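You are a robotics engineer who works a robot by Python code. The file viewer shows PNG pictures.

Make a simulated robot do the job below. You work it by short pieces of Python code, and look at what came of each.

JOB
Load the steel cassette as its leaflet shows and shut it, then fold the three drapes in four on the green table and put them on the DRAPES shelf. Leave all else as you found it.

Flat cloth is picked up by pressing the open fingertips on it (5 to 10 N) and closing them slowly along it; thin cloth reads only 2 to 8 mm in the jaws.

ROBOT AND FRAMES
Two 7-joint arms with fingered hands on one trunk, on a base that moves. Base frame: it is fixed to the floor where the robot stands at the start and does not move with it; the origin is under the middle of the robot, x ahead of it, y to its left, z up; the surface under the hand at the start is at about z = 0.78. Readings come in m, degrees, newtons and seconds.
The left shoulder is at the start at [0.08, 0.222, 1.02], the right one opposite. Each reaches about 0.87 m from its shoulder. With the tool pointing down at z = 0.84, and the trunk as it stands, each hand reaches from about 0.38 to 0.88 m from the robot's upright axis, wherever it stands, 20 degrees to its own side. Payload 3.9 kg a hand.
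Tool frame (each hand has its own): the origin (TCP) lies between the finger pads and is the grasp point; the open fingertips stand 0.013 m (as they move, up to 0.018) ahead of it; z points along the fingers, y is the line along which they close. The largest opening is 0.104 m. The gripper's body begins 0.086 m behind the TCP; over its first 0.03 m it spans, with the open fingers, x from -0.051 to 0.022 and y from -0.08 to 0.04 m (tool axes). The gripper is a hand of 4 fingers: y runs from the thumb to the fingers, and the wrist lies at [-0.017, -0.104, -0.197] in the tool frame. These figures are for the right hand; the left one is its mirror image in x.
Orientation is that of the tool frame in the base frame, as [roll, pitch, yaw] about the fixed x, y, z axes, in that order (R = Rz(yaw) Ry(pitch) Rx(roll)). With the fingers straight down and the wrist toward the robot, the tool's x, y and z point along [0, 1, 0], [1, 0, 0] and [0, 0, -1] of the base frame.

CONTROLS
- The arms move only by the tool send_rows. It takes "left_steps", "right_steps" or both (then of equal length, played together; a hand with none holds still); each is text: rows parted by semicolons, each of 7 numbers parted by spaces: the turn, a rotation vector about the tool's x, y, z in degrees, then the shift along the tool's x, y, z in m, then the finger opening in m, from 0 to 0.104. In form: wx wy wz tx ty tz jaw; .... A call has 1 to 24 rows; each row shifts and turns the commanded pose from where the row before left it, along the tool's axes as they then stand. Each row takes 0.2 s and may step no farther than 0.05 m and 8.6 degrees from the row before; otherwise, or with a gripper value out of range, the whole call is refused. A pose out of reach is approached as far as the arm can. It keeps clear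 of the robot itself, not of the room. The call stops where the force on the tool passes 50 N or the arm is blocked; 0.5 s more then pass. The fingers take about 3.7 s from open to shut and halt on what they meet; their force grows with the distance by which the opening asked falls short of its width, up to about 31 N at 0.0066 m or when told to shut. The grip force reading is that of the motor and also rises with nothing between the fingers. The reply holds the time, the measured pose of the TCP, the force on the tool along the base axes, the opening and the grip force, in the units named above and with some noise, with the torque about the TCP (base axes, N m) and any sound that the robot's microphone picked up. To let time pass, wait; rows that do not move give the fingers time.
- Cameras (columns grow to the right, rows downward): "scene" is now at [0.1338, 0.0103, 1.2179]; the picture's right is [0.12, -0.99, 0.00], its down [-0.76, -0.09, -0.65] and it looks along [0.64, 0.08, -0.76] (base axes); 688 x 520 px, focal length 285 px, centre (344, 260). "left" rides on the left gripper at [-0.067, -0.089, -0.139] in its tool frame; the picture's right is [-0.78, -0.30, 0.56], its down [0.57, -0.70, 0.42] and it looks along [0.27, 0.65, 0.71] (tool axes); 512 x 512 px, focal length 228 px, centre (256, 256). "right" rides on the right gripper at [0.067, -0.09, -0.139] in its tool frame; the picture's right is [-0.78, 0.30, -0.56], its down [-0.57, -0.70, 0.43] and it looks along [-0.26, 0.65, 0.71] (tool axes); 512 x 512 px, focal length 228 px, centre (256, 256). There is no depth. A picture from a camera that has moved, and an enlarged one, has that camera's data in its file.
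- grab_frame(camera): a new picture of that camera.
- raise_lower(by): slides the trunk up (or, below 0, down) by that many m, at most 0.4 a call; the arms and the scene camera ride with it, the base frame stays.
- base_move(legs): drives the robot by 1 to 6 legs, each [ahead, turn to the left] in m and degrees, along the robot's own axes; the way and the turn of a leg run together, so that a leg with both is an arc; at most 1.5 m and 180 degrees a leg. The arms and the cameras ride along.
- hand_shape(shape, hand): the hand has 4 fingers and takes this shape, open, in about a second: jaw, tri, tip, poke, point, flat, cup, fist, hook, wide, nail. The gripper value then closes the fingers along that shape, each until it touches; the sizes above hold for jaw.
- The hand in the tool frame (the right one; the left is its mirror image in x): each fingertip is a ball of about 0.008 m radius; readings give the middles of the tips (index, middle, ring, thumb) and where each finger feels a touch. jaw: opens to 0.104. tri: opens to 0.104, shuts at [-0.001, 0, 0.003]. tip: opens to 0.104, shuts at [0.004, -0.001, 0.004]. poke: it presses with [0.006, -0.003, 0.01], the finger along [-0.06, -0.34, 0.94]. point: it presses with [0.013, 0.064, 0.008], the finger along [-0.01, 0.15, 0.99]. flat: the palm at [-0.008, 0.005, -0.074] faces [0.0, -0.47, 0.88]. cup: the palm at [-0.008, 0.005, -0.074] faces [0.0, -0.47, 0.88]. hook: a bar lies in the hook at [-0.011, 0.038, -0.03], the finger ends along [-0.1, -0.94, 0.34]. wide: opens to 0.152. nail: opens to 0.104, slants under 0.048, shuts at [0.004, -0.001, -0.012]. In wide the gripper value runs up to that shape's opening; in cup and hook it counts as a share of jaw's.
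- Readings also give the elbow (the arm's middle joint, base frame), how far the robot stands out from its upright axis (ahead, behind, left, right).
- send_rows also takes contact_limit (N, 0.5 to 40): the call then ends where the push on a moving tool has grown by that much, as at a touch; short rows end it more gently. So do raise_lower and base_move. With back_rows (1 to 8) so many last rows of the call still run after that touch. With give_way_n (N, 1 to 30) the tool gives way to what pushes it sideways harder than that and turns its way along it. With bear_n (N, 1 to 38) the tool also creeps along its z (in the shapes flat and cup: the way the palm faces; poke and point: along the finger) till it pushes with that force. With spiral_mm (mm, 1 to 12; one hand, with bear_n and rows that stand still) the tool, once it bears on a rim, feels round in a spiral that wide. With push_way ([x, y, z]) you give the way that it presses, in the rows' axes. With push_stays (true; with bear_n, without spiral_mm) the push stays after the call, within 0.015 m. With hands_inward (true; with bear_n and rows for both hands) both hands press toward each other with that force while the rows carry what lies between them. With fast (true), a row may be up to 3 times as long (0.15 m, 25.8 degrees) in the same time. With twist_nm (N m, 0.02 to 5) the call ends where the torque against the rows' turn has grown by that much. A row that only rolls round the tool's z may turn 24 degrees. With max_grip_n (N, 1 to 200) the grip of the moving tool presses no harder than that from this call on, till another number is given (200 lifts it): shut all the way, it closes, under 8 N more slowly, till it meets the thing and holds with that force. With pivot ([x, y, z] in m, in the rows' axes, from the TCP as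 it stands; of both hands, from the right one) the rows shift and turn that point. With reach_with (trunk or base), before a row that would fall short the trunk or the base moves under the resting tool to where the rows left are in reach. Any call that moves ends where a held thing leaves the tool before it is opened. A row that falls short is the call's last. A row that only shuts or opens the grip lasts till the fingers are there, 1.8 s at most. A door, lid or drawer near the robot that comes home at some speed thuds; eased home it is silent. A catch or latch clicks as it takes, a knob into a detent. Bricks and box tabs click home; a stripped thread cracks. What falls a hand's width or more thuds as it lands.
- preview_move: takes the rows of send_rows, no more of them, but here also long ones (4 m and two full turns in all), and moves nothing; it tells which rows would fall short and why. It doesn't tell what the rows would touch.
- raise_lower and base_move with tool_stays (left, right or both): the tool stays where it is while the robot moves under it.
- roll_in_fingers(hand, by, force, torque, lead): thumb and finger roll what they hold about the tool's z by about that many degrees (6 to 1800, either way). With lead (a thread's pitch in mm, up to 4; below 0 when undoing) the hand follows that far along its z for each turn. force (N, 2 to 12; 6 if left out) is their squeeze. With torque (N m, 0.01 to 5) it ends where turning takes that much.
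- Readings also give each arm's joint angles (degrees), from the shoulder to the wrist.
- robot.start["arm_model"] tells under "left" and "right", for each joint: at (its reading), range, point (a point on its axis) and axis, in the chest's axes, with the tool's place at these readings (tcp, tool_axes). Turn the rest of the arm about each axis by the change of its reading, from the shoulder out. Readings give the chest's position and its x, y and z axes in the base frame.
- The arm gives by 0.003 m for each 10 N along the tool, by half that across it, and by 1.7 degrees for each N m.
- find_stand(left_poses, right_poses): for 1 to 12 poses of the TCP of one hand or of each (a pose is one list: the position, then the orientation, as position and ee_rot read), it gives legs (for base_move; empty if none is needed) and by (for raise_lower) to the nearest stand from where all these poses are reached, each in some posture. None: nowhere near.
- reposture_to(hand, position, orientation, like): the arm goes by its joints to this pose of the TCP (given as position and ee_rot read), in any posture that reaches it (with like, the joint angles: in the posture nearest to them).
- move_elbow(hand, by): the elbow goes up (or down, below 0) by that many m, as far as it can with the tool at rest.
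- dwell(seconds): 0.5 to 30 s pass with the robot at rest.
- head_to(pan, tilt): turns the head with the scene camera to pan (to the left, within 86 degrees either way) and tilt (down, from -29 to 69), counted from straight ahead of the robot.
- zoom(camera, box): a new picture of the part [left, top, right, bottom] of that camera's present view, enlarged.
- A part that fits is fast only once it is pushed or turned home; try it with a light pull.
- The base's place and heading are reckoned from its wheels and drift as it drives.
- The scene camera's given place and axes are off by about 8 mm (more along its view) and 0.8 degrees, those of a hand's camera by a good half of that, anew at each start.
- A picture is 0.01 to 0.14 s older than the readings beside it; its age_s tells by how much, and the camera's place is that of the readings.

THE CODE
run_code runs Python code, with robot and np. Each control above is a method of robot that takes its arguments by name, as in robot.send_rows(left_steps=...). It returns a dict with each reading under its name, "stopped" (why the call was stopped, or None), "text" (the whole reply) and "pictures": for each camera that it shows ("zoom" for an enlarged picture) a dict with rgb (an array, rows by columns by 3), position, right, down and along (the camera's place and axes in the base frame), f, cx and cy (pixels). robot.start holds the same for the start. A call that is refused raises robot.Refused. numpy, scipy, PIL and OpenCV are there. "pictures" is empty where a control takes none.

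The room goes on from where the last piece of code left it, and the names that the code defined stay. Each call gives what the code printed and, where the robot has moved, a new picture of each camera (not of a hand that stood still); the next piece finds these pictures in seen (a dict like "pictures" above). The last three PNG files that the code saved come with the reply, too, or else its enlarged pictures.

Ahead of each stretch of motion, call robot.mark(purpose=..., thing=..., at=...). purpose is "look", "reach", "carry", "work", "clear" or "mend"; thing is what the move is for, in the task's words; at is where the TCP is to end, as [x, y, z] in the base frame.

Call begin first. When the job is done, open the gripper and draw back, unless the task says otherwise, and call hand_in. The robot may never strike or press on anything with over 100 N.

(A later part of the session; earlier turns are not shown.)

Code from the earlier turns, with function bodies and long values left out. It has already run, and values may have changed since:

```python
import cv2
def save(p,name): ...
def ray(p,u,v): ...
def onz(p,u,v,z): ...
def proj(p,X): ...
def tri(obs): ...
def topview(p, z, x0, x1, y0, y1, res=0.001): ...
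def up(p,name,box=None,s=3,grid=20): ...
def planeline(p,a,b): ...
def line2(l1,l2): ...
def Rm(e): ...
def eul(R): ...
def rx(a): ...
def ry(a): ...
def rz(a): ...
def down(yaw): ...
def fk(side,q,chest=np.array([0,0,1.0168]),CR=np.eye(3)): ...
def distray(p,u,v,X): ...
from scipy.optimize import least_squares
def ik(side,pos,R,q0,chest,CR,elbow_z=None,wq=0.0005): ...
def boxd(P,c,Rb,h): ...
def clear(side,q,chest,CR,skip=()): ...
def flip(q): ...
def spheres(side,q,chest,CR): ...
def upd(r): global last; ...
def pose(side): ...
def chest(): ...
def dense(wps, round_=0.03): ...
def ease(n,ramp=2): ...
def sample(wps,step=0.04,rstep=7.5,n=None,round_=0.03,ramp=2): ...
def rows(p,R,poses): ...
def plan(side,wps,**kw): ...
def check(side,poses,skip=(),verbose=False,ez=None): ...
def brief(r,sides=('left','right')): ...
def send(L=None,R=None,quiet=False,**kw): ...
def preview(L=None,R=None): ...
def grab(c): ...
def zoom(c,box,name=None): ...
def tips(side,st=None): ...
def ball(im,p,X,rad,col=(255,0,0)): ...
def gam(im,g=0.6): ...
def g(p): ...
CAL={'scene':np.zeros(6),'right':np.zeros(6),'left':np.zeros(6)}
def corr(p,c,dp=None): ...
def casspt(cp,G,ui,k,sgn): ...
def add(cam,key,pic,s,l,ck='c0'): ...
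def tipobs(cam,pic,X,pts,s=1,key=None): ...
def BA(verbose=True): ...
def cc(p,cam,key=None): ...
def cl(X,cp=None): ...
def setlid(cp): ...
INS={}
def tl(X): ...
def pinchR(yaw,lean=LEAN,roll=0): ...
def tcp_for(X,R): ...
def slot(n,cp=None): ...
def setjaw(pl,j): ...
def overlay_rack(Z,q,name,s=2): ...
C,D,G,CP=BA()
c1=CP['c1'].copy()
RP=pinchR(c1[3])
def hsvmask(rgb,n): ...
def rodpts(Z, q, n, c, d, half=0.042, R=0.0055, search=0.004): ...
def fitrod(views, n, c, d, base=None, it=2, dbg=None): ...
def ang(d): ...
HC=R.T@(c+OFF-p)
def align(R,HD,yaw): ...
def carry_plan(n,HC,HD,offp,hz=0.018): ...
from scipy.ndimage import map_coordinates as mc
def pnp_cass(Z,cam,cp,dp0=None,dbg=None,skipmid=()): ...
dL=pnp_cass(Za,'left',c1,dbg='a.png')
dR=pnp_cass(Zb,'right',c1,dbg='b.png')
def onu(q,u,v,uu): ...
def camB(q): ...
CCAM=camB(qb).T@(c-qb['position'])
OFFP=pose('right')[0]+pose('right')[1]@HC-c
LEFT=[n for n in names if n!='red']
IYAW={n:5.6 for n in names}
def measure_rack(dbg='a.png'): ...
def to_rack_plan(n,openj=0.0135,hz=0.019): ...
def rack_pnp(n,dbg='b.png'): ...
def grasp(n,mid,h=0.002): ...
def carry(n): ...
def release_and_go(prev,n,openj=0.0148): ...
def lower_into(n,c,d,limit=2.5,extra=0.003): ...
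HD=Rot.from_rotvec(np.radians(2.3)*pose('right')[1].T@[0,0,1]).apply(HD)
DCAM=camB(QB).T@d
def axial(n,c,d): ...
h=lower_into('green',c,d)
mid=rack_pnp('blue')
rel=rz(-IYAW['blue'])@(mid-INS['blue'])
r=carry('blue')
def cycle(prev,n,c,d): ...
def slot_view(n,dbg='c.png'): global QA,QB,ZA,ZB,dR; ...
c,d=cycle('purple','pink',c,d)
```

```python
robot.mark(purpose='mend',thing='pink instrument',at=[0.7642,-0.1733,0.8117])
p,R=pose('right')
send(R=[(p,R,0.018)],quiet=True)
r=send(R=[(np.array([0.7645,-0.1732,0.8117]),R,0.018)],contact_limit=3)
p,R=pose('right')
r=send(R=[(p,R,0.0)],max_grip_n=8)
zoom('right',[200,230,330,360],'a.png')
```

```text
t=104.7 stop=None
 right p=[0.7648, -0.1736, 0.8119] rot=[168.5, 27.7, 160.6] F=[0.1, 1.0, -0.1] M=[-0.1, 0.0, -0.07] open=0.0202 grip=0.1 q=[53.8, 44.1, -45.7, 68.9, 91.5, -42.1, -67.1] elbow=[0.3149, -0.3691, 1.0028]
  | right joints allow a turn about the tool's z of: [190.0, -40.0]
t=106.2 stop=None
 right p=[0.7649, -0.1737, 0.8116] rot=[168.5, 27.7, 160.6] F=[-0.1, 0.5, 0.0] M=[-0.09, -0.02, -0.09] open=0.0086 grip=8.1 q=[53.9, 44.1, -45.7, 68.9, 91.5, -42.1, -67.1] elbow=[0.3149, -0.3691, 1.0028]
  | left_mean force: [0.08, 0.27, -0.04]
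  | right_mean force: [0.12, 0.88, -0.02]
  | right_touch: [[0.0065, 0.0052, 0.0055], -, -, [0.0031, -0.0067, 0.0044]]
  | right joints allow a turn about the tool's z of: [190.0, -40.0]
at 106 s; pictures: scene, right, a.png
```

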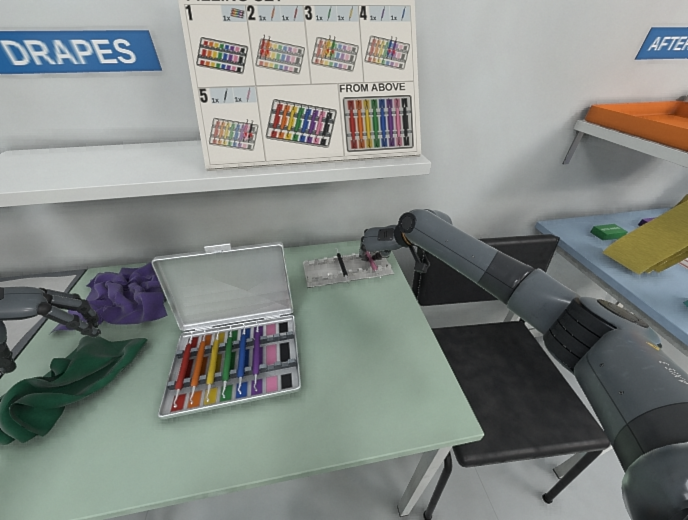

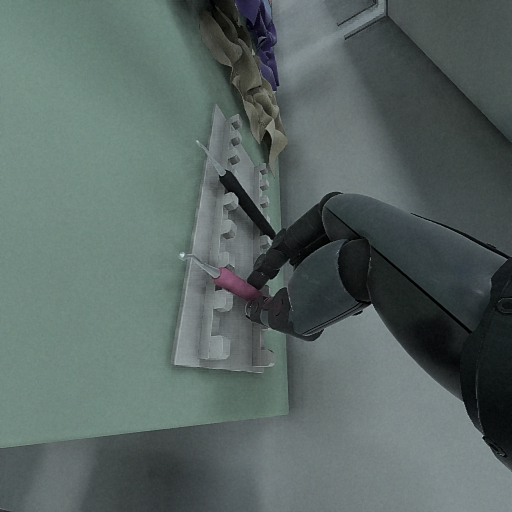

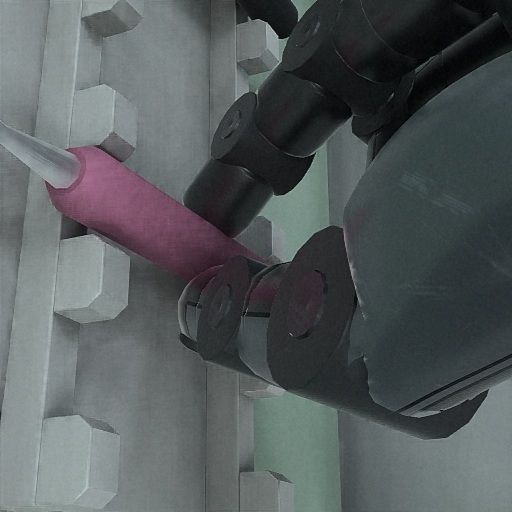

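```python
r=carry('pink'); c,d=slot_view('pink'); c=axial('pink',c,d); print(rz(-c1[3])@(c-slot('pink')))
```

```text
end q [ 35.  31. -60. 121.  16. -59.   3.] {'shelf': (0.045, 'fore', 2), 'lid': (0.072, 'hand', 14), 'tab': (0.113, 'hand', 13), 'wall': (0.104, 'hand', 0), 'chair': (0.084, 'neck', 0), 'table': (0.048, 'hand', 0)}
t=109.7 stop=None
 right p=[0.4992, 0.0907, 0.8281] rot=[168.6, 28.1, 159.5] F=[-0.1, 0.9, -0.2] M=[-0.09, -0.02, -0.09] open=0.0083 grip=8.1 q=[36.5, 32.0, -61.6, 120.8, 15.5, -57.9, 5.2] elbow=[0.2641, -0.334, 0.903]
  | right_touch: [[0.0057, 0.005, 0.0053], -, -, [0.0027, -0.0057, 0.004]]
  | right joints allow a turn about the tool's z of: [80.0, -230.0]
  pnp left n 248 inl 175 dp [-0.0032 -0.0018 -0.0034 -0.0149 -0.0057  0.0072]
  pnp right n 169 inl 126 dp [-0.0038  0.0008  0.0006  0.006   0.0058 -0.0009]
  rod pts [17, 3] rms mm 0.14
  nominal rel slot [-0.0001  0.0005  0.0169] (np.float64(0.4), np.float64(0.2))  fitted [-0.0001  0.0002  0.0163] (np.float64(1.1), np.float64(-0.2))
  ends -0.0482 0.0524
[0.0004 0.0002 0.0163]
at 110 s; pictures: scene, right, c.png
```

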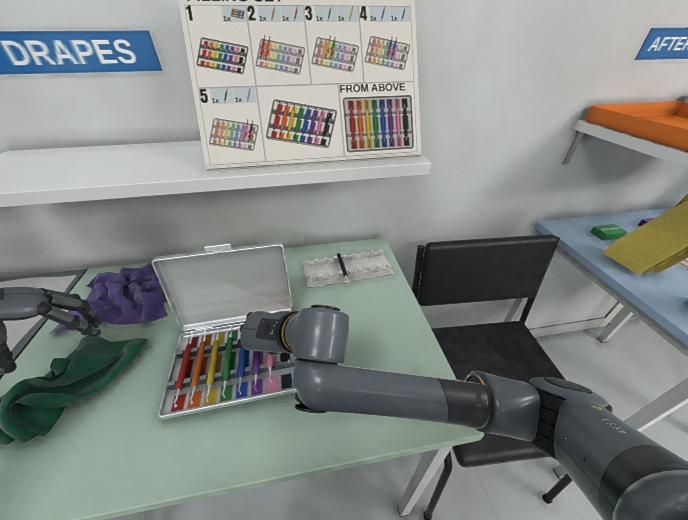

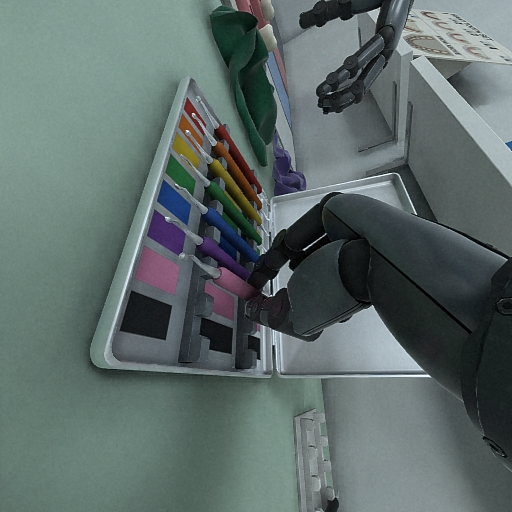

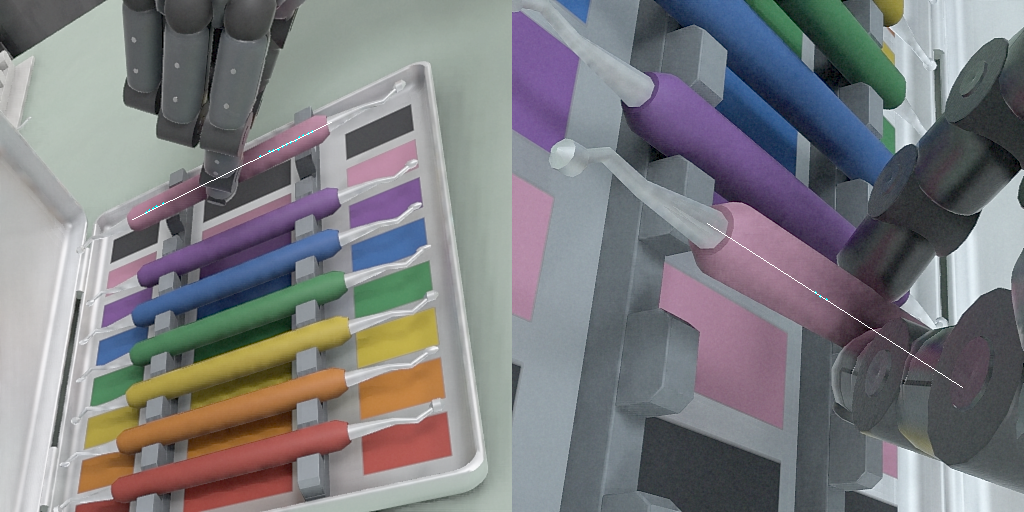

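```python
def grasp(n,mid,h=0.002,oj=0.0178):
    p,R=pose('right'); d=INS[n]+[0,0,h]-mid
    r=send(R=[(p+d*[1,1,0.45],R,oj),(p+d*[1,1,0.8],R,oj),(p+d,R,oj)],contact_limit=3,quiet=True)
    assert not r['stopped']
    p,R=pose('right')
    return send(R=[(p,R,0.0)],max_grip_n=8)
h=lower_into('pink',c,d)
assert h<0.0008
measure_rack(None)
r=release_and_go('pink','black'); mid=rack_pnp('black'); zoom('scene',[150,300,310,425],'a.png')
rel=rz(-IYAW['black'])@(mid-INS['black']); assert abs(rel[1])<0.003 and abs(rel[0])<0.005 and 0.014<rel[2]<0.025
r=grasp('black',mid)
assert r['right_grip_force']>6 and r['text'].count('right_touch')
r=carry('black'); c,d=slot_view('black')
```

```text
t=111.0 stop=None
 right p=[0.4992, 0.0902, 0.8102] rot=[168.5, 28.1, 158.4] F=[0.7, 0.8, 1.7] M=[-0.1, 0.01, -0.08] open=0.0085 grip=7.4 q=[34.6, 31.3, -62.6, 119.0, 12.3, -56.3, 6.0] elbow=[0.256, -0.3321, 0.8949]
  | right_touch: [[0.0057, 0.0048, 0.0052], -, -, [0.003, -0.0058, 0.0044]]
  | right joints allow a turn about the tool's z of: [80.0, -230.0]
  height over nominal seat -0.0016
black 38 dy mm -0.0 yaw 5.8 y -0.0885
end q [ 55.  40. -49.  76.  77. -40. -49.] {'shelf': (0.054, 'wrist', 11), 'lid': (0.057, 'hand', 5), 'tab': (0.111, 'hand', 2), 'wall': (0.111, 'hand', 11), 'chair': (0.147, 'wrist', 11), 'table': (0.047, 'hand', 0)}
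t=115.1 stop=None
 right p=[0.7528, -0.0916, 0.8295] rot=[168.2, 27.9, 160.2] F=[0.0, 0.8, -0.1] M=[-0.07, -0.01, -0.07] open=0.014 grip=0.1 q=[56.0, 41.3, -51.3, 76.8, 78.5, -38.0, -48.7] elbow=[0.3238, -0.3531, 1.0031]
  | right joints allow a turn about the tool's z of: [180.0, -60.0]
  rack pnp {} dp [-0.0007  0.0015 -0.0003  0.      0.      0.    ] mid rel [-0.0011 -0.0007  0.02  ]
t=117.6 stop=None
 right p=[0.7543, -0.0907, 0.8114] rot=[168.2, 27.9, 160.1] F=[0.2, 1.1, -0.2] M=[-0.1, 0.02, -0.08] open=0.005 grip=3.6 q=[55.2, 39.7, -51.7, 74.7, 78.5, -36.7, -50.5] elbow=[0.3241, -0.3479, 0.9959]
  | left_mean force: [-0.02, 0.36, 0.0]
  | right_mean force: [0.24, 0.96, 0.02]
  | right_touch: [[0.0056, 0.0055, 0.0061], -, -, [0.003, -0.007, 0.0029]]
  | right joints allow a turn about the tool's z of: [140.0, -50.0]
Traceback (most recent call last):
  File "code55", line 14, in <module>
    assert r['right_grip_force']>6 and r['text'].count('right_touch')
           ^^^^^^^^^^^^^^^^^^^^^^^^^^^^^^^^^^^^^^^^^^^^^^^^^^^^^^^^^^
AssertionError
at 118 s; pictures: scene, right, b.png, a.png
```

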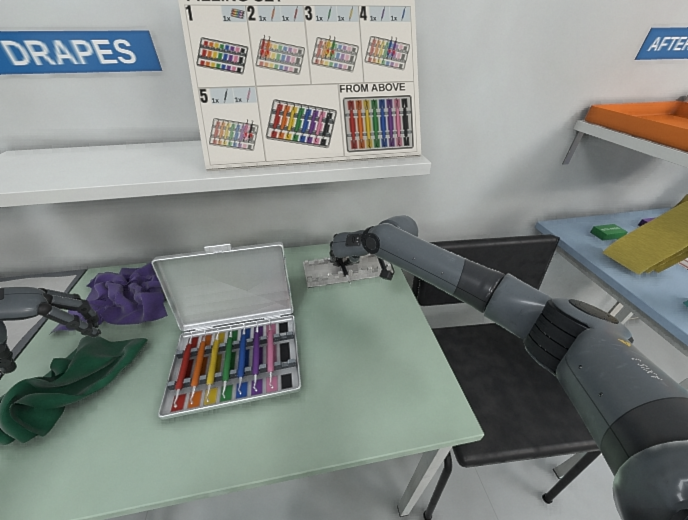

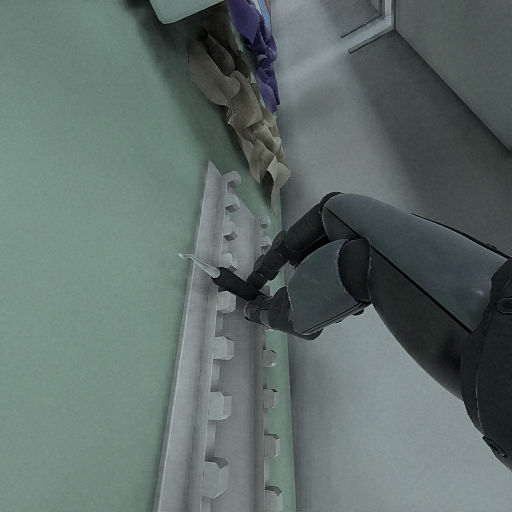

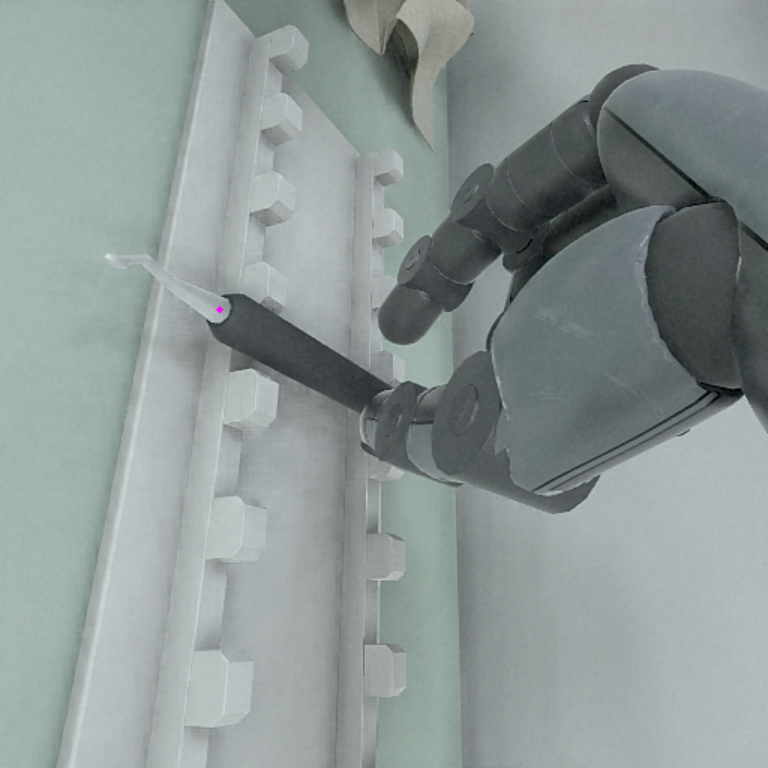

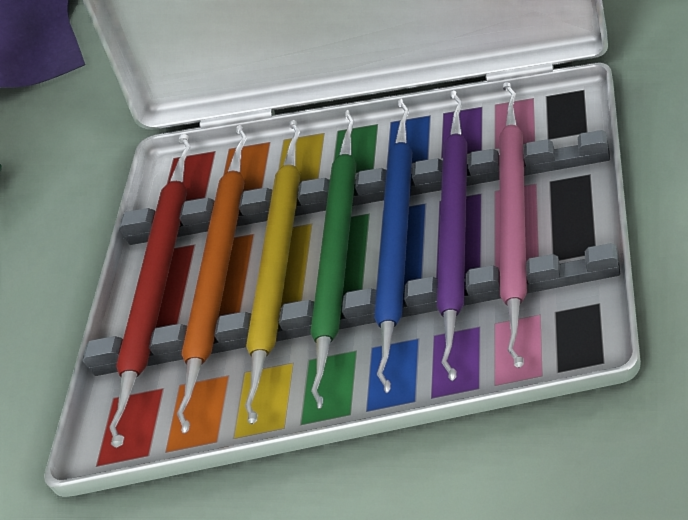

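```python
p,R=pose('right'); r=send(R=[(p,R,0.0)],max_grip_n=8)
assert r['right_grip_force']>6
r=carry('black'); c,d=slot_view('black')
```

```text
t=117.9 stop=None
 right p=[0.7543, -0.0906, 0.8115] rot=[168.2, 27.9, 160.1] F=[0.2, 1.0, 0.0] M=[-0.1, 0.03, -0.07] open=0.0058 grip=3.3 q=[55.2, 39.7, -51.7, 74.7, 78.5, -36.7, -50.5] elbow=[0.3241, -0.3479, 0.9959]
  | left_mean force: [0.0, 0.35, -0.01]
  | right_mean force: [0.23, 1.0, -0.04]
  | right_touch: [[0.006, 0.005, 0.006], -, -, [0.0023, -0.0071, 0.004]]
  | right joints allow a turn about the tool's z of: [140.0, -50.0]
Traceback (most recent call last):
  File "code56", line 2, in <module>
    assert r['right_grip_force']>6
           ^^^^^^^^^^^^^^^^^^^^^^^
AssertionError
at 118 s; pictures: scene
```

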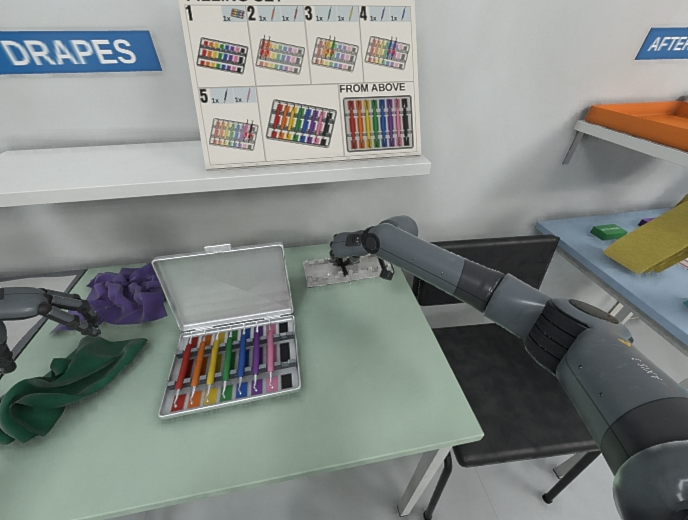

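```python
robot.mark(purpose='carry',thing='black instrument',at=list(tcp_for(slot('black'),RP)))
p,R=pose('right'); r=send(R=[(p+[0,0,0.005],R,0),(p+[0,0,0.014],R,0)])
assert r['text'].count('right_touch') and r['right_opening']>0.002 and r['right_grip_force']>2
Rp=align(R,HD,c1[3]); S=slot('black')
T=lambda X:np.array(X)-Rp@HC+OFFP
pl=setjaw(plan('right',[(p+[0,0,0.03],R,0),(T([0.62,-0.075,0.843]),Rp,0),(T([0.505,-0.02,0.845]),Rp,0),(T([S[0],S[1]-0.015,0.838]),Rp,0),(T(S+[0,0,0.018]),Rp,0)],step=0.038,round_=0.02),0)
w=check('right',pl); LEFT.remove('black'); r=send(R=pl); c,d=slot_view('black')
```

```text
t=118.7 stop=None
 right p=[0.7541, -0.0913, 0.8254] rot=[168.2, 27.9, 160.1] F=[0.1, 1.0, -0.3] M=[-0.1, 0.01, -0.08] open=0.0058 grip=4.0 q=[55.9, 40.7, -51.2, 76.0, 78.4, -37.9, -49.3] elbow=[0.3248, -0.3511, 1.0012]
  | right_touch: [[0.0065, 0.0054, 0.0068], -, -, [0.0032, -0.0066, 0.0041]]
  | right joints allow a turn about the tool's z of: [180.0, -50.0]
end q [ 33.  36. -58. 124.  18. -57.   2.] {'shelf': (0.048, 'wrist', 0), 'lid': (0.06, 'hand', 5), 'tab': (0.123, 'hand', 10), 'wall': (0.112, 'hand', 0), 'chair': (0.152, 'wrist', 0), 'table': (0.06, 'hand', 11)}
t=121.7 stop=None
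 right p=[0.5019, 0.063, 0.8281] rot=[168.5, 27.8, 159.3] F=[0.3, 0.8, -0.2] M=[-0.09, 0.03, -0.06] open=0.0043 grip=3.9 q=[34.9, 37.1, -59.7, 123.8, 18.1, -55.9, 4.1] elbow=[0.255, -0.3589, 0.9101]
  | right_touch: [[0.0057, 0.0039, 0.0065], -, -, [0.0036, -0.0066, 0.0055]]
  | right joints allow a turn about the tool's z of: [90.0, -240.0]
  pnp left n 222 inl 155 dp [-0.0031 -0.0013 -0.0037 -0.0164 -0.0056  0.0065]
  pnp right n 122 inl 87 dp [-0.0047  0.0018  0.0004  0.0019  0.0018 -0.0072]
  rod pts [19, 13] rms mm 0.07
  nominal rel slot [0.0004 0.0009 0.0173] (np.float64(-0.1), np.float64(0.2))  fitted [0.0004 0.0009 0.0164] (np.float64(-0.5), np.float64(-0.6))
at 122 s; pictures: scene, right, c.png
```

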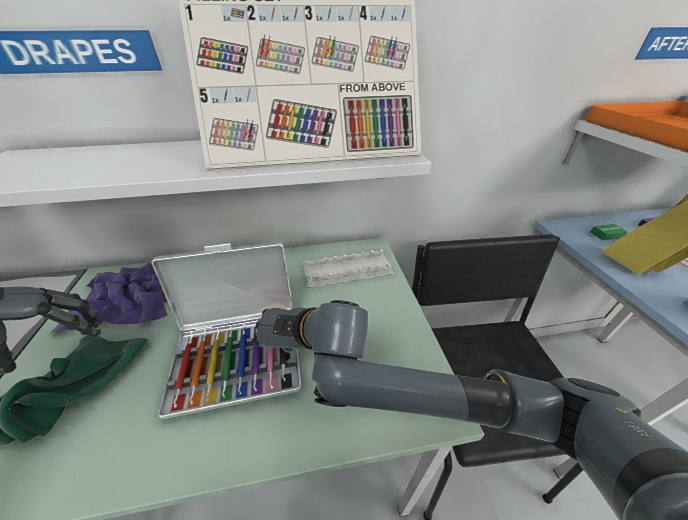

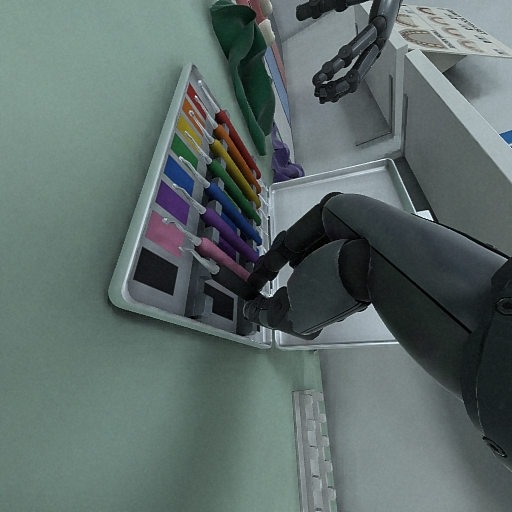

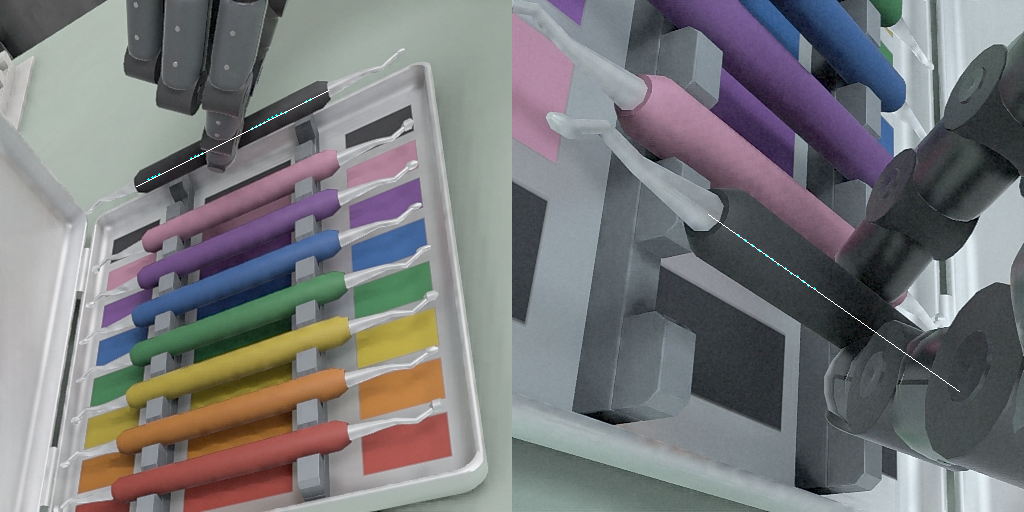

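```python
h=lower_into('black',c,d)
Zt1=zoom('left',[165,45,225,115],'a.png'); Zt2=zoom('scene',[190,232,246,268],'b.png'); Zt3=zoom('right',[370,150,470,260],'c.png')
```

```text
t=123.0 stop=None
 right p=[0.5021, 0.0619, 0.8101] rot=[168.3, 28.3, 159.8] F=[0.2, 0.8, 1.5] M=[-0.1, 0.02, -0.07] open=0.0045 grip=3.5 q=[33.1, 37.1, -60.8, 122.2, 15.9, -53.1, 3.4] elbow=[0.247, -0.3601, 0.904]
  | right_touch: [[0.0055, 0.0045, 0.0062], -, -, [0.0022, -0.0067, 0.0055]]
  | right joints allow a turn about the tool's z of: [90.0, -240.0]
  height over nominal seat -0.0017
at 123 s; pictures: scene, right, a.png, b.png, c.png
```

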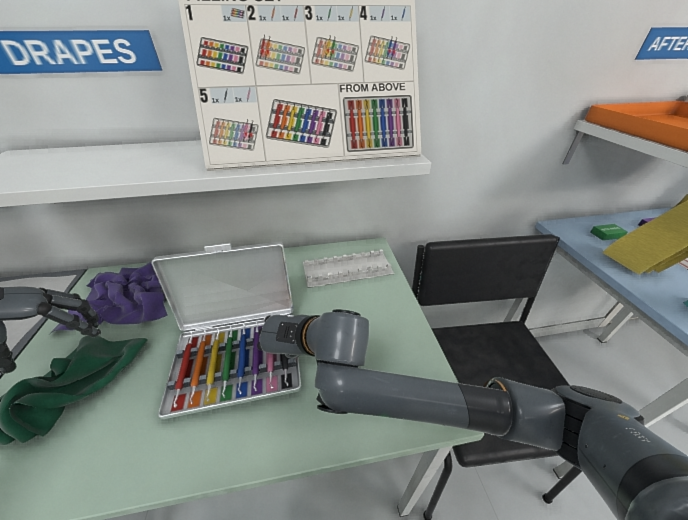

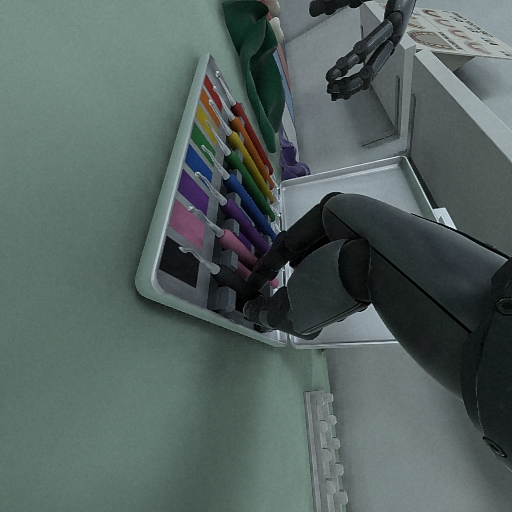

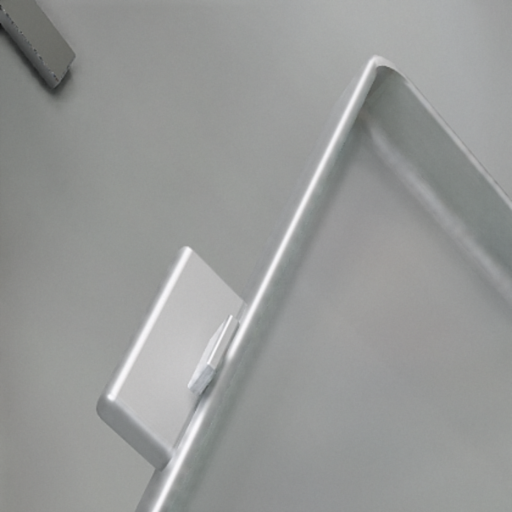

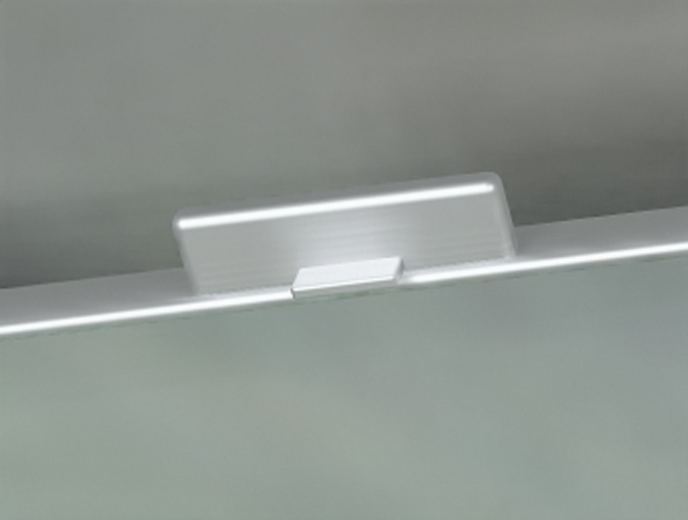

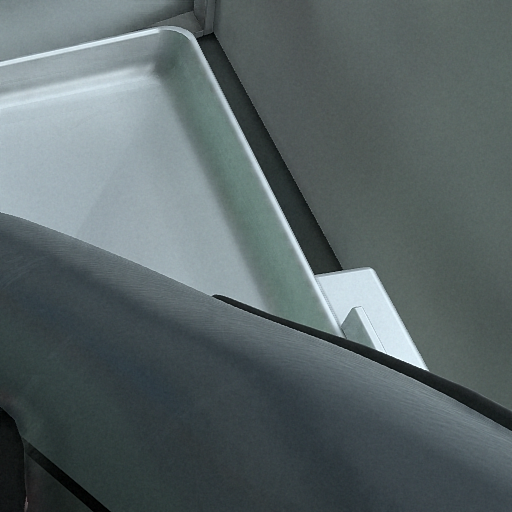

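```python
ZA=zoom('left',[255,95,405,245]); dl=pnp_cass(ZA,'left',c1,dL)
ZS=zoom('scene',[150,300,310,425]); ds=pnp_cass(ZS,'scene',c1,D['s3'])
a,b,c_=corr(Zt1,CAL['left'],dl),corr(Zt2,CAL['scene'],ds),corr(Zt3,CAL['right'],dR)
for nm,o in dict(TL=[(a,108,399),(b,178,226),(c_,372,269)],TR=[(a,187,249),(b,496,187)],BL=[(a,173,457),(b,196,295),(c_,316,276)],BR=[(a,245,302),(b,515,255)],TLout=[(a,96,408),(b,176,211)]).items():
    X,e=tri(o); print(nm,X,cl(X,c1),e)
Zh=zoom('left',[245,180,305,245],'a.png'); Zh2=zoom('scene',[172,312,222,350],'b.png'); Zh3=zoom('right',[255,310,315,370],'c.png')
```

```text
pnp left n 225 inl 160 dp [-0.0031 -0.0011 -0.0034 -0.0163 -0.0058  0.0065]
  pnp scene n 294 inl 222 dp [-0.0004  0.      0.0003  0.0023 -0.0001  0.0003]
TL [0.6165 0.1963 0.9898] [0.129  0.0239 0.2026] [0.0007, 0.0003, 0.0009]
TR [0.6211 0.1481 0.9892] [ 0.1296 -0.0245  0.2021] [0.0, 0.0]
BL [0.614  0.1964 0.9775] [0.1264 0.0242 0.1903] [0.001, 0.0001, 0.0009]
BR [0.6185 0.1476 0.9772] [ 0.1269 -0.0248  0.19  ] [0.0002, 0.0002]
TLout [0.62   0.1972 0.9896] [0.1325 0.0246 0.2024] [0.0003, 0.0003]
at 123 s; pictures: a.png, b.png, c.png
```

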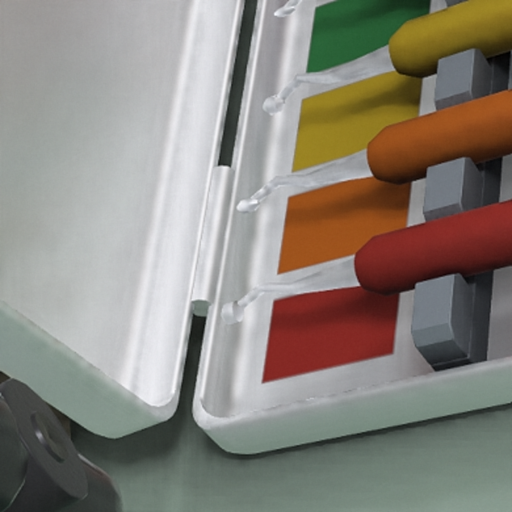

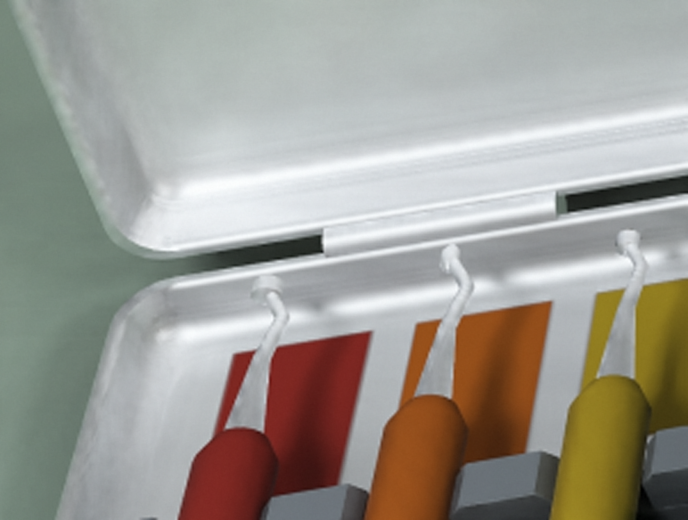

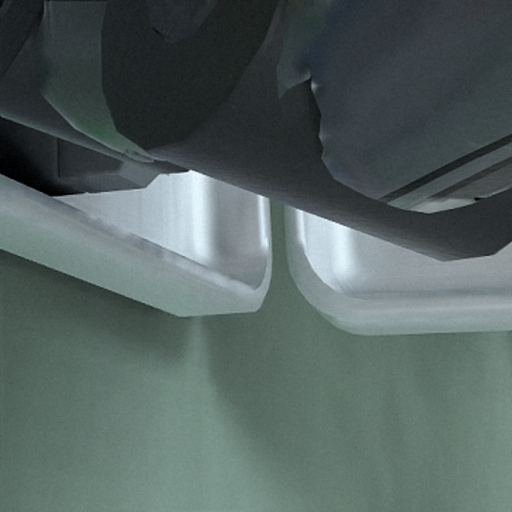

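```python
X,e=tri([(corr(Zh,CAL['left'],dl),201,307),(corr(Zh2,CAL['scene'],ds),324,242)]); print('hinge',cl(X,c1),e)
HU,HZ=cl(X,c1)[[0,2]]
def cw(u,v,z,cp=None):
    cp=c1 if cp is None else cp
    return cp[:3]+rz(cp[3])@np.array([u,v,z])
g0=np.array([0.1305,0.2000]); RAD=np.hypot(g0[0]-HU,g0[1]-HZ); A0=np.degrees(np.arctan2(g0[0]-HU,g0[1]-HZ)); print(RAD,A0)
def arcpt(a): return cw(HU+RAD*np.sin(np.radians(a)),0,HZ+RAD*np.cos(np.radians(a)))
PC2=np.array([0.0046,-0.0015,0.003]); y2=np.array([0.0098,0.064,0.001]);y2/=np.linalg.norm(y2);z2=np.array([0,0,1.])-y2*y2[2];z2/=np.linalg.norm(z2);PF2=np.array([np.cross(y2,z2),y2,z2]).T
def tabR(lean): return rz(c1[3])@ry(lean)@down(180)@PF2.T
def arcpose(a,off=OFFP):
    lean=np.interp(a,[-90,A0],[-15,-38]); R=tabR(lean); return arcpt(a)-R@PC2+off,R
pg,Rg=arcpose(A0); pre=pg-Rg[:,2]*0.035
p,R=pose('right')
pl=setjaw(plan('right',[(p+[0,0,0.05],R,0.07),([0.53,0.14,1.0],Rg,0.07),(pre,Rg,0.07)],step=0.04),0.07)
check('right',pl)
arc=[(*arcpose(a),0) for a in np.linspace(A0,-89,12)]
check('right',pl+arc,skip=('lid','tab'),verbose=False)
preview(R=[pl[-1]]+arc)
```

```text
hinge [0.0915 0.0935 0.0109] [0.0002, 0.0002]
0.19307873199973116 11.645711787551988
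end q [ 71.  23. -52.  99.  48. -62. -15.] {'shelf': (0.039, 'hand', 9), 'lid': (0.055, 'hand', 9), 'tab': (0.037, 'hand', 9), 'wall': (0.257, 'hand', 9), 'chair': (0.316, 'elbow', 6), 'table': (0.053, 'hand', 0)}
end q [ 45.  26. -69. 122.  34. -64.   5.] {'shelf': (0.032, 'hand', 10), 'wall': (0.236, 'hand', 10), 'chair': (0.315, 'elbow', 14), 'table': (0.038, 'hand', 21)}
every row is in reach
right fingertips at the last pose, as now bent (base frame): [[0.39, 0.163, 0.799], [0.392, 0.146, 0.86], [0.408, 0.143, 0.872], [0.396, 0.139, 0.802]]
at 123 s; pictures: scene
```

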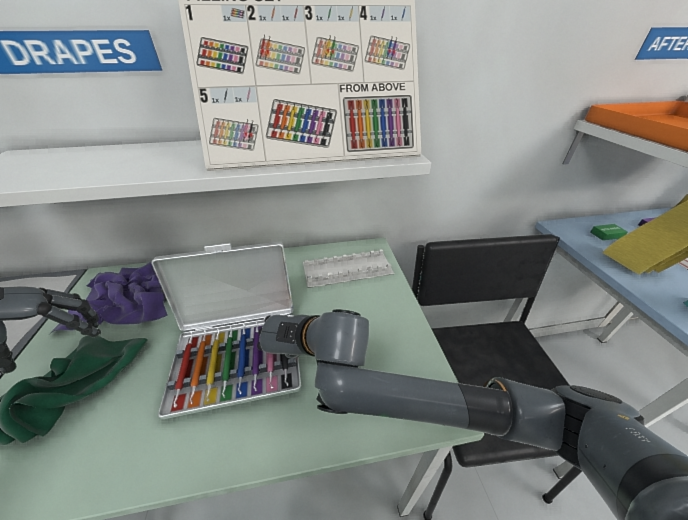

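```python
def arcpose(a,off=OFFP):
    lean=np.interp(a,[-90,A0],[-15,-42]); R=tabR(lean); return arcpt(a)-R@PC2+off,R
pg,Rg=arcpose(A0); pre=pg-Rg[:,2]*0.03
p,R=pose('right')
robot.mark(purpose='clear',thing='black instrument',at=list(p+[0,0,0.03]))
send(R=[(p+[0,-0.001,0],R,0.0148)],quiet=True); p,R=pose('right')
pl=[(p+[0,0,0.007],R,0.0148),(p+[0,0,0.022],R,0.0148)]+setjaw(sample([(p+[0,0,0.022],R,0.066),(p+[0,0.005,0.06],R,0.066),(np.array([0.535,0.15,1.01]),Rg,0.066),(pre,Rg,0.066)],step=0.036),0.066)
check('right',pl)
robot.mark(purpose='reach',thing='cassette lid',at=list(pg))
r=send(R=pl); print(r['right_fingertips'])
Za=zoom('right',[170,220,330,380],'a.png'); Zb=zoom('left',[150,30,250,130],'b.png'); Zc=zoom('left',[255,85,405,235],'c.png')
```

```text
end q [ 69.  24. -53. 101.  42. -59. -14.] {'shelf': (0.043, 'hand', 11), 'lid': (0.05, 'hand', 11), 'tab': (0.031, 'hand', 11), 'wall': (0.26, 'hand', 11), 'chair': (0.315, 'elbow', 8), 'table': (0.047, 'hand', 0)}
t=127.3 stop=None
 right p=[0.6049, 0.1698, 1.0163] rot=[171.7, 41.4, 173.3] F=[0.1, 1.2, -0.5] M=[-0.07, -0.03, -0.12] open=0.0666 grip=0.0 q=[69.2, 23.5, -53.3, 101.0, 42.3, -59.7, -14.3] elbow=[0.3668, -0.252, 1.0291]
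  | right joints allow a turn about the tool's z of: [100.0, -120.0]
[[0.0101, 0.0398, 0.0038], [-0.011, -0.0031, -0.0457], [-0.0296, -0.0068, -0.0536], [-0.0008, -0.0422, 0.0036]]
at 127 s; pictures: scene, right, a.png, b.png, c.png
```

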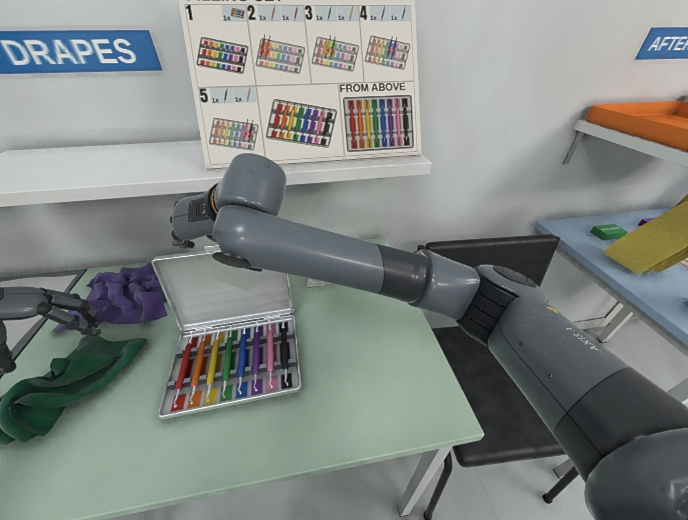

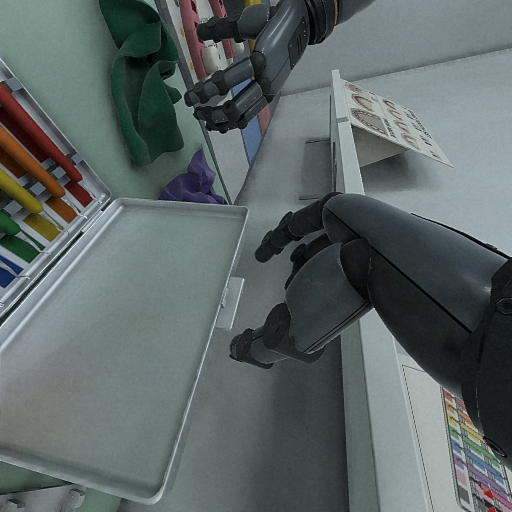

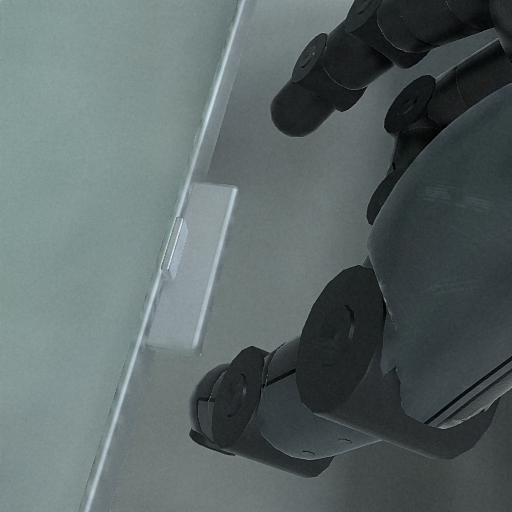

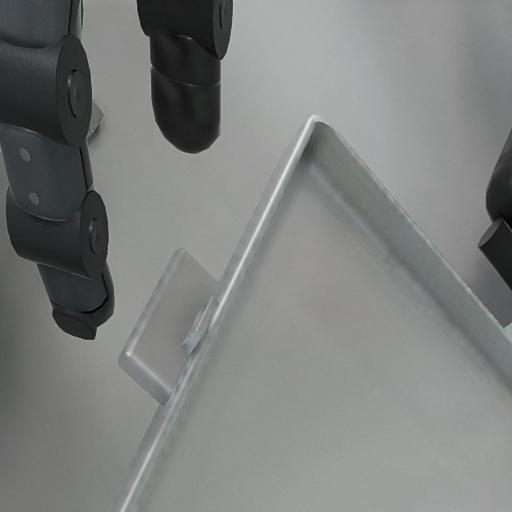

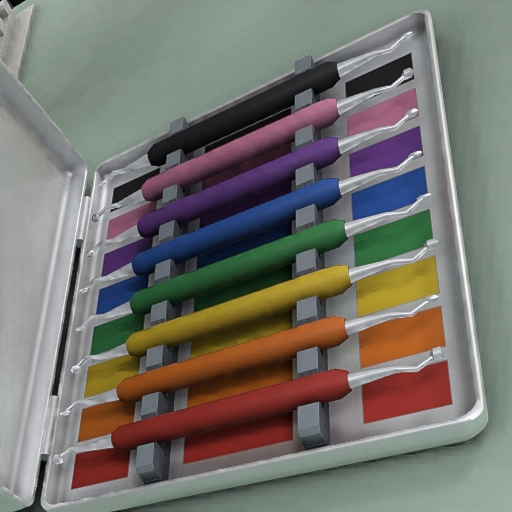

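```python
tabP=[cw(0.1293,0.0243,0.2023),cw(0.1293,-0.0243,0.2023),cw(0.1266,0.0245,0.1902),cw(0.1266,-0.0245,0.1902)]
uv=[(235,187),(196,346),(193,184),(148,345)]; Tt_=tips('right')[[0,3]]; qL=corr(Zb,CAL['left'],dl)
def f(x):
    q=corr(Za,CAL['right'],np.r_[x,0,0,0])
    return np.r_[((proj(q,np.array(tabP))-uv)/2).ravel(),((proj(qL,Tt_+x)-[(82,308),(186,120)])/4).ravel(),x/0.005]
s=least_squares(f,np.zeros(3),x_scale=0.001); print(s.x,s.fun.round(1))
q=corr(Za,CAL['right'],np.r_[s.x,0,0,0])
Ti,e1=tri([(q,296,111),(qL,82,308)]);Tt,e2=tri([(q,222,397),(qL,186,120)]); print(cl(Ti,c1),e1,cl(Tt,c1),e2,cl(Tt_[0]+s.x,c1),cl(Tt_[1]+s.x,c1))
p,R=pose('right'); OFFT=p+R@PC2-(Ti+Tt)/2; print(OFFT)
zoom('scene',[150,300,310,425],'a.png')
```

```text
[ 0.002   0.0029 -0.0034] [ 2.1 -0.4 -0.   3.2  1.9 -2.4 -0.8 -0.4 -2.6 -2.8 -0.7  0.4  0.4  0.6
 -0.7]
[0.1169 0.0417 0.2181] [0.0004, 0.0004] [ 0.1138 -0.039   0.2182] [0.0009, 0.0009] [0.1166 0.0421 0.2206] [ 0.116  -0.0406  0.219 ]
[-0.0014 -0.0038  0.0056]
at 127 s; pictures: a.png
```

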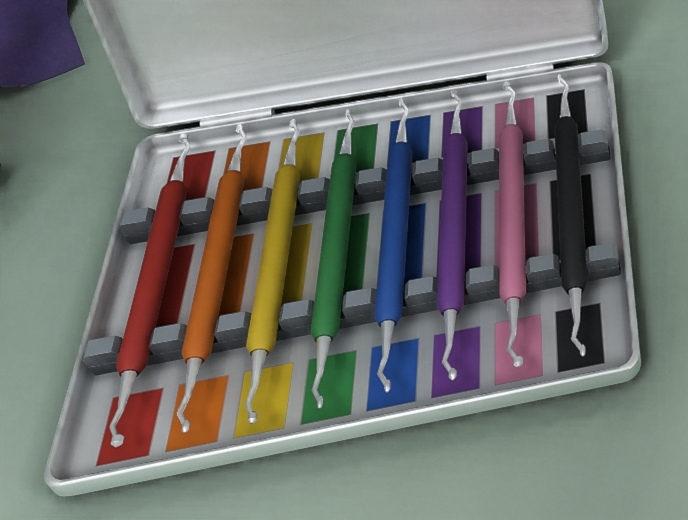

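```python
OFFT=np.array([-0.0016,-0.0036,0.005])
def arcpose(a):
    f=np.interp(a,[-90,A0],[0,1]); R=tabR(-15-27*f); return arcpt(a)-R@PC2+OFFP*(1-f)+OFFT*f,R
pg,Rg=arcpose(A0)
r=send(R=plan('right',[(pg,Rg,0.06)],n=3,ramp=0),contact_limit=2.5)
Zb=zoom('left',[160,55,225,120],'a.png'); Za=zoom('right',[200,230,320,380],'b.png')
```

```text
t=128.8 stop=None
 right p=[0.6193, 0.1697, 0.9967] rot=[170.9, 41.4, 172.7] F=[0.5, 1.2, -0.2] M=[-0.1, 0.03, -0.08] open=0.061 grip=0.2 q=[67.8, 22.9, -54.3, 98.1, 41.4, -56.2, -15.7] elbow=[0.364, -0.2511, 1.0198]
  | right joints allow a turn about the tool's z of: [100.0, -110.0]
at 129 s; pictures: scene, right, a.png, b.png
```

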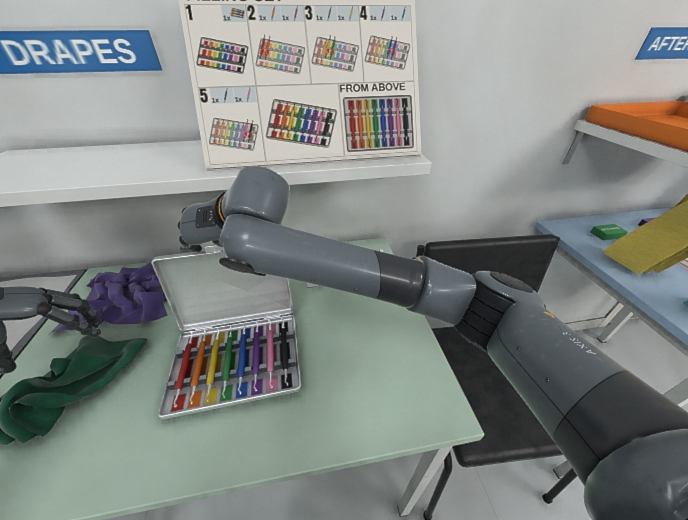

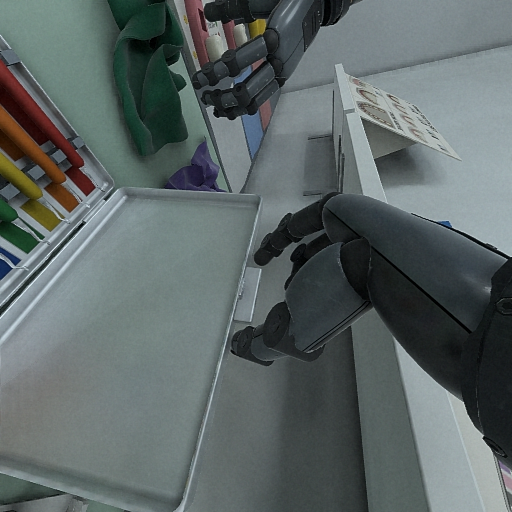

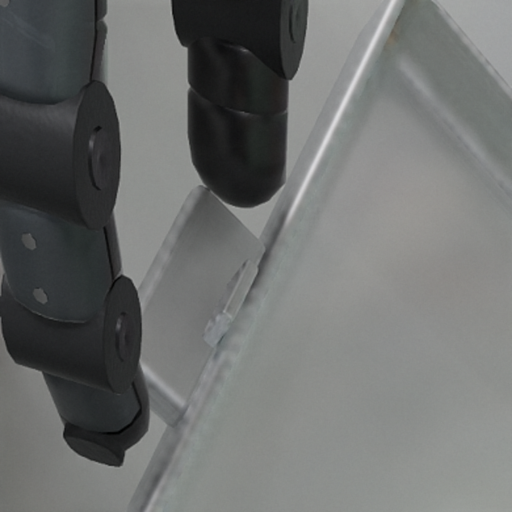

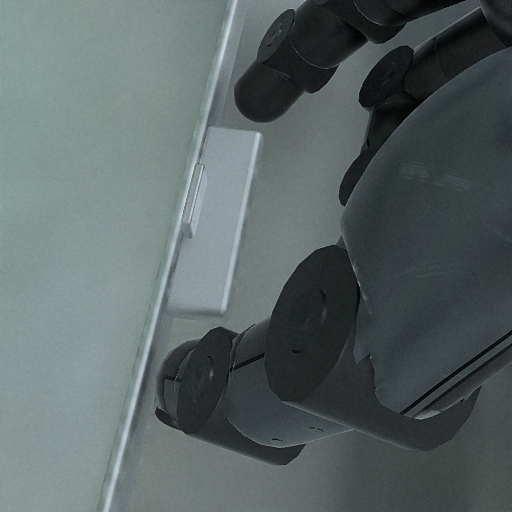

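```python
qL=corr(Zb,CAL['left'],dl); uv=[(259,135),(221,314),(207,127),(166,312)]
s=least_squares(lambda x:np.r_[((proj(corr(Za,CAL['right'],np.r_[x,0,0,0]),np.array(tabP))-uv)/2).ravel(),(x-[0.002,0.003,-0.004])/0.001],np.zeros(3),x_scale=0.001); print(s.x)
q=corr(Za,CAL['right'],np.r_[s.x,0,0,0])
Ti,e1=tri([(q,261,96),(qL,100,405)]);Tt,e2=tri([(q,188,385),(qL,237,160)]); print(cl(Ti,c1),e1,cl(Tt,c1),e2)
m=cl((Ti+Tt)/2,c1); assert abs(m[0]-0.1305)<0.0025 and abs(m[2]-0.2)<0.0025
robot.mark(purpose='work',thing='cassette lid',at=list(arcpose(-89)[0]))
p,R=pose('right'); r=send(R=[(p,R,0.03)],max_grip_n=12); print(r['right_fingertips'])
Zb=zoom('left',[160,55,225,120],'a.png')
```

```text
[ 0.0009  0.003  -0.0022]
[0.1299 0.0363 0.2004] [0.0002, 0.0002] [ 0.1291 -0.0384  0.1987] [0.0005, 0.0005]
t=130.1 stop=None
 right p=[0.6193, 0.171, 0.9967] rot=[170.8, 41.4, 172.7] F=[0.2, 3.7, -0.2] M=[-0.03, 0.01, -0.13] open=0.0443 grip=11.6 q=[67.8, 22.8, -54.4, 98.1, 41.2, -56.2, -15.6] elbow=[0.364, -0.2511, 1.0198]
  | left_mean force: [0.02, 0.38, -0.22]
  | right_mean force: [0.19, 2.55, -0.21]
  | right_touch: [[0.009, 0.0232, 0.004], -, -, [0.0001, -0.0243, 0.0032]]
  | right joints allow a turn about the tool's z of: [100.0, -110.0]
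[[0.0087, 0.0287, 0.0035], [-0.0114, -0.0034, -0.0509], [-0.0302, -0.0068, -0.0589], [0.0005, -0.0314, 0.0037]]
at 130 s; pictures: scene, right, a.png
```

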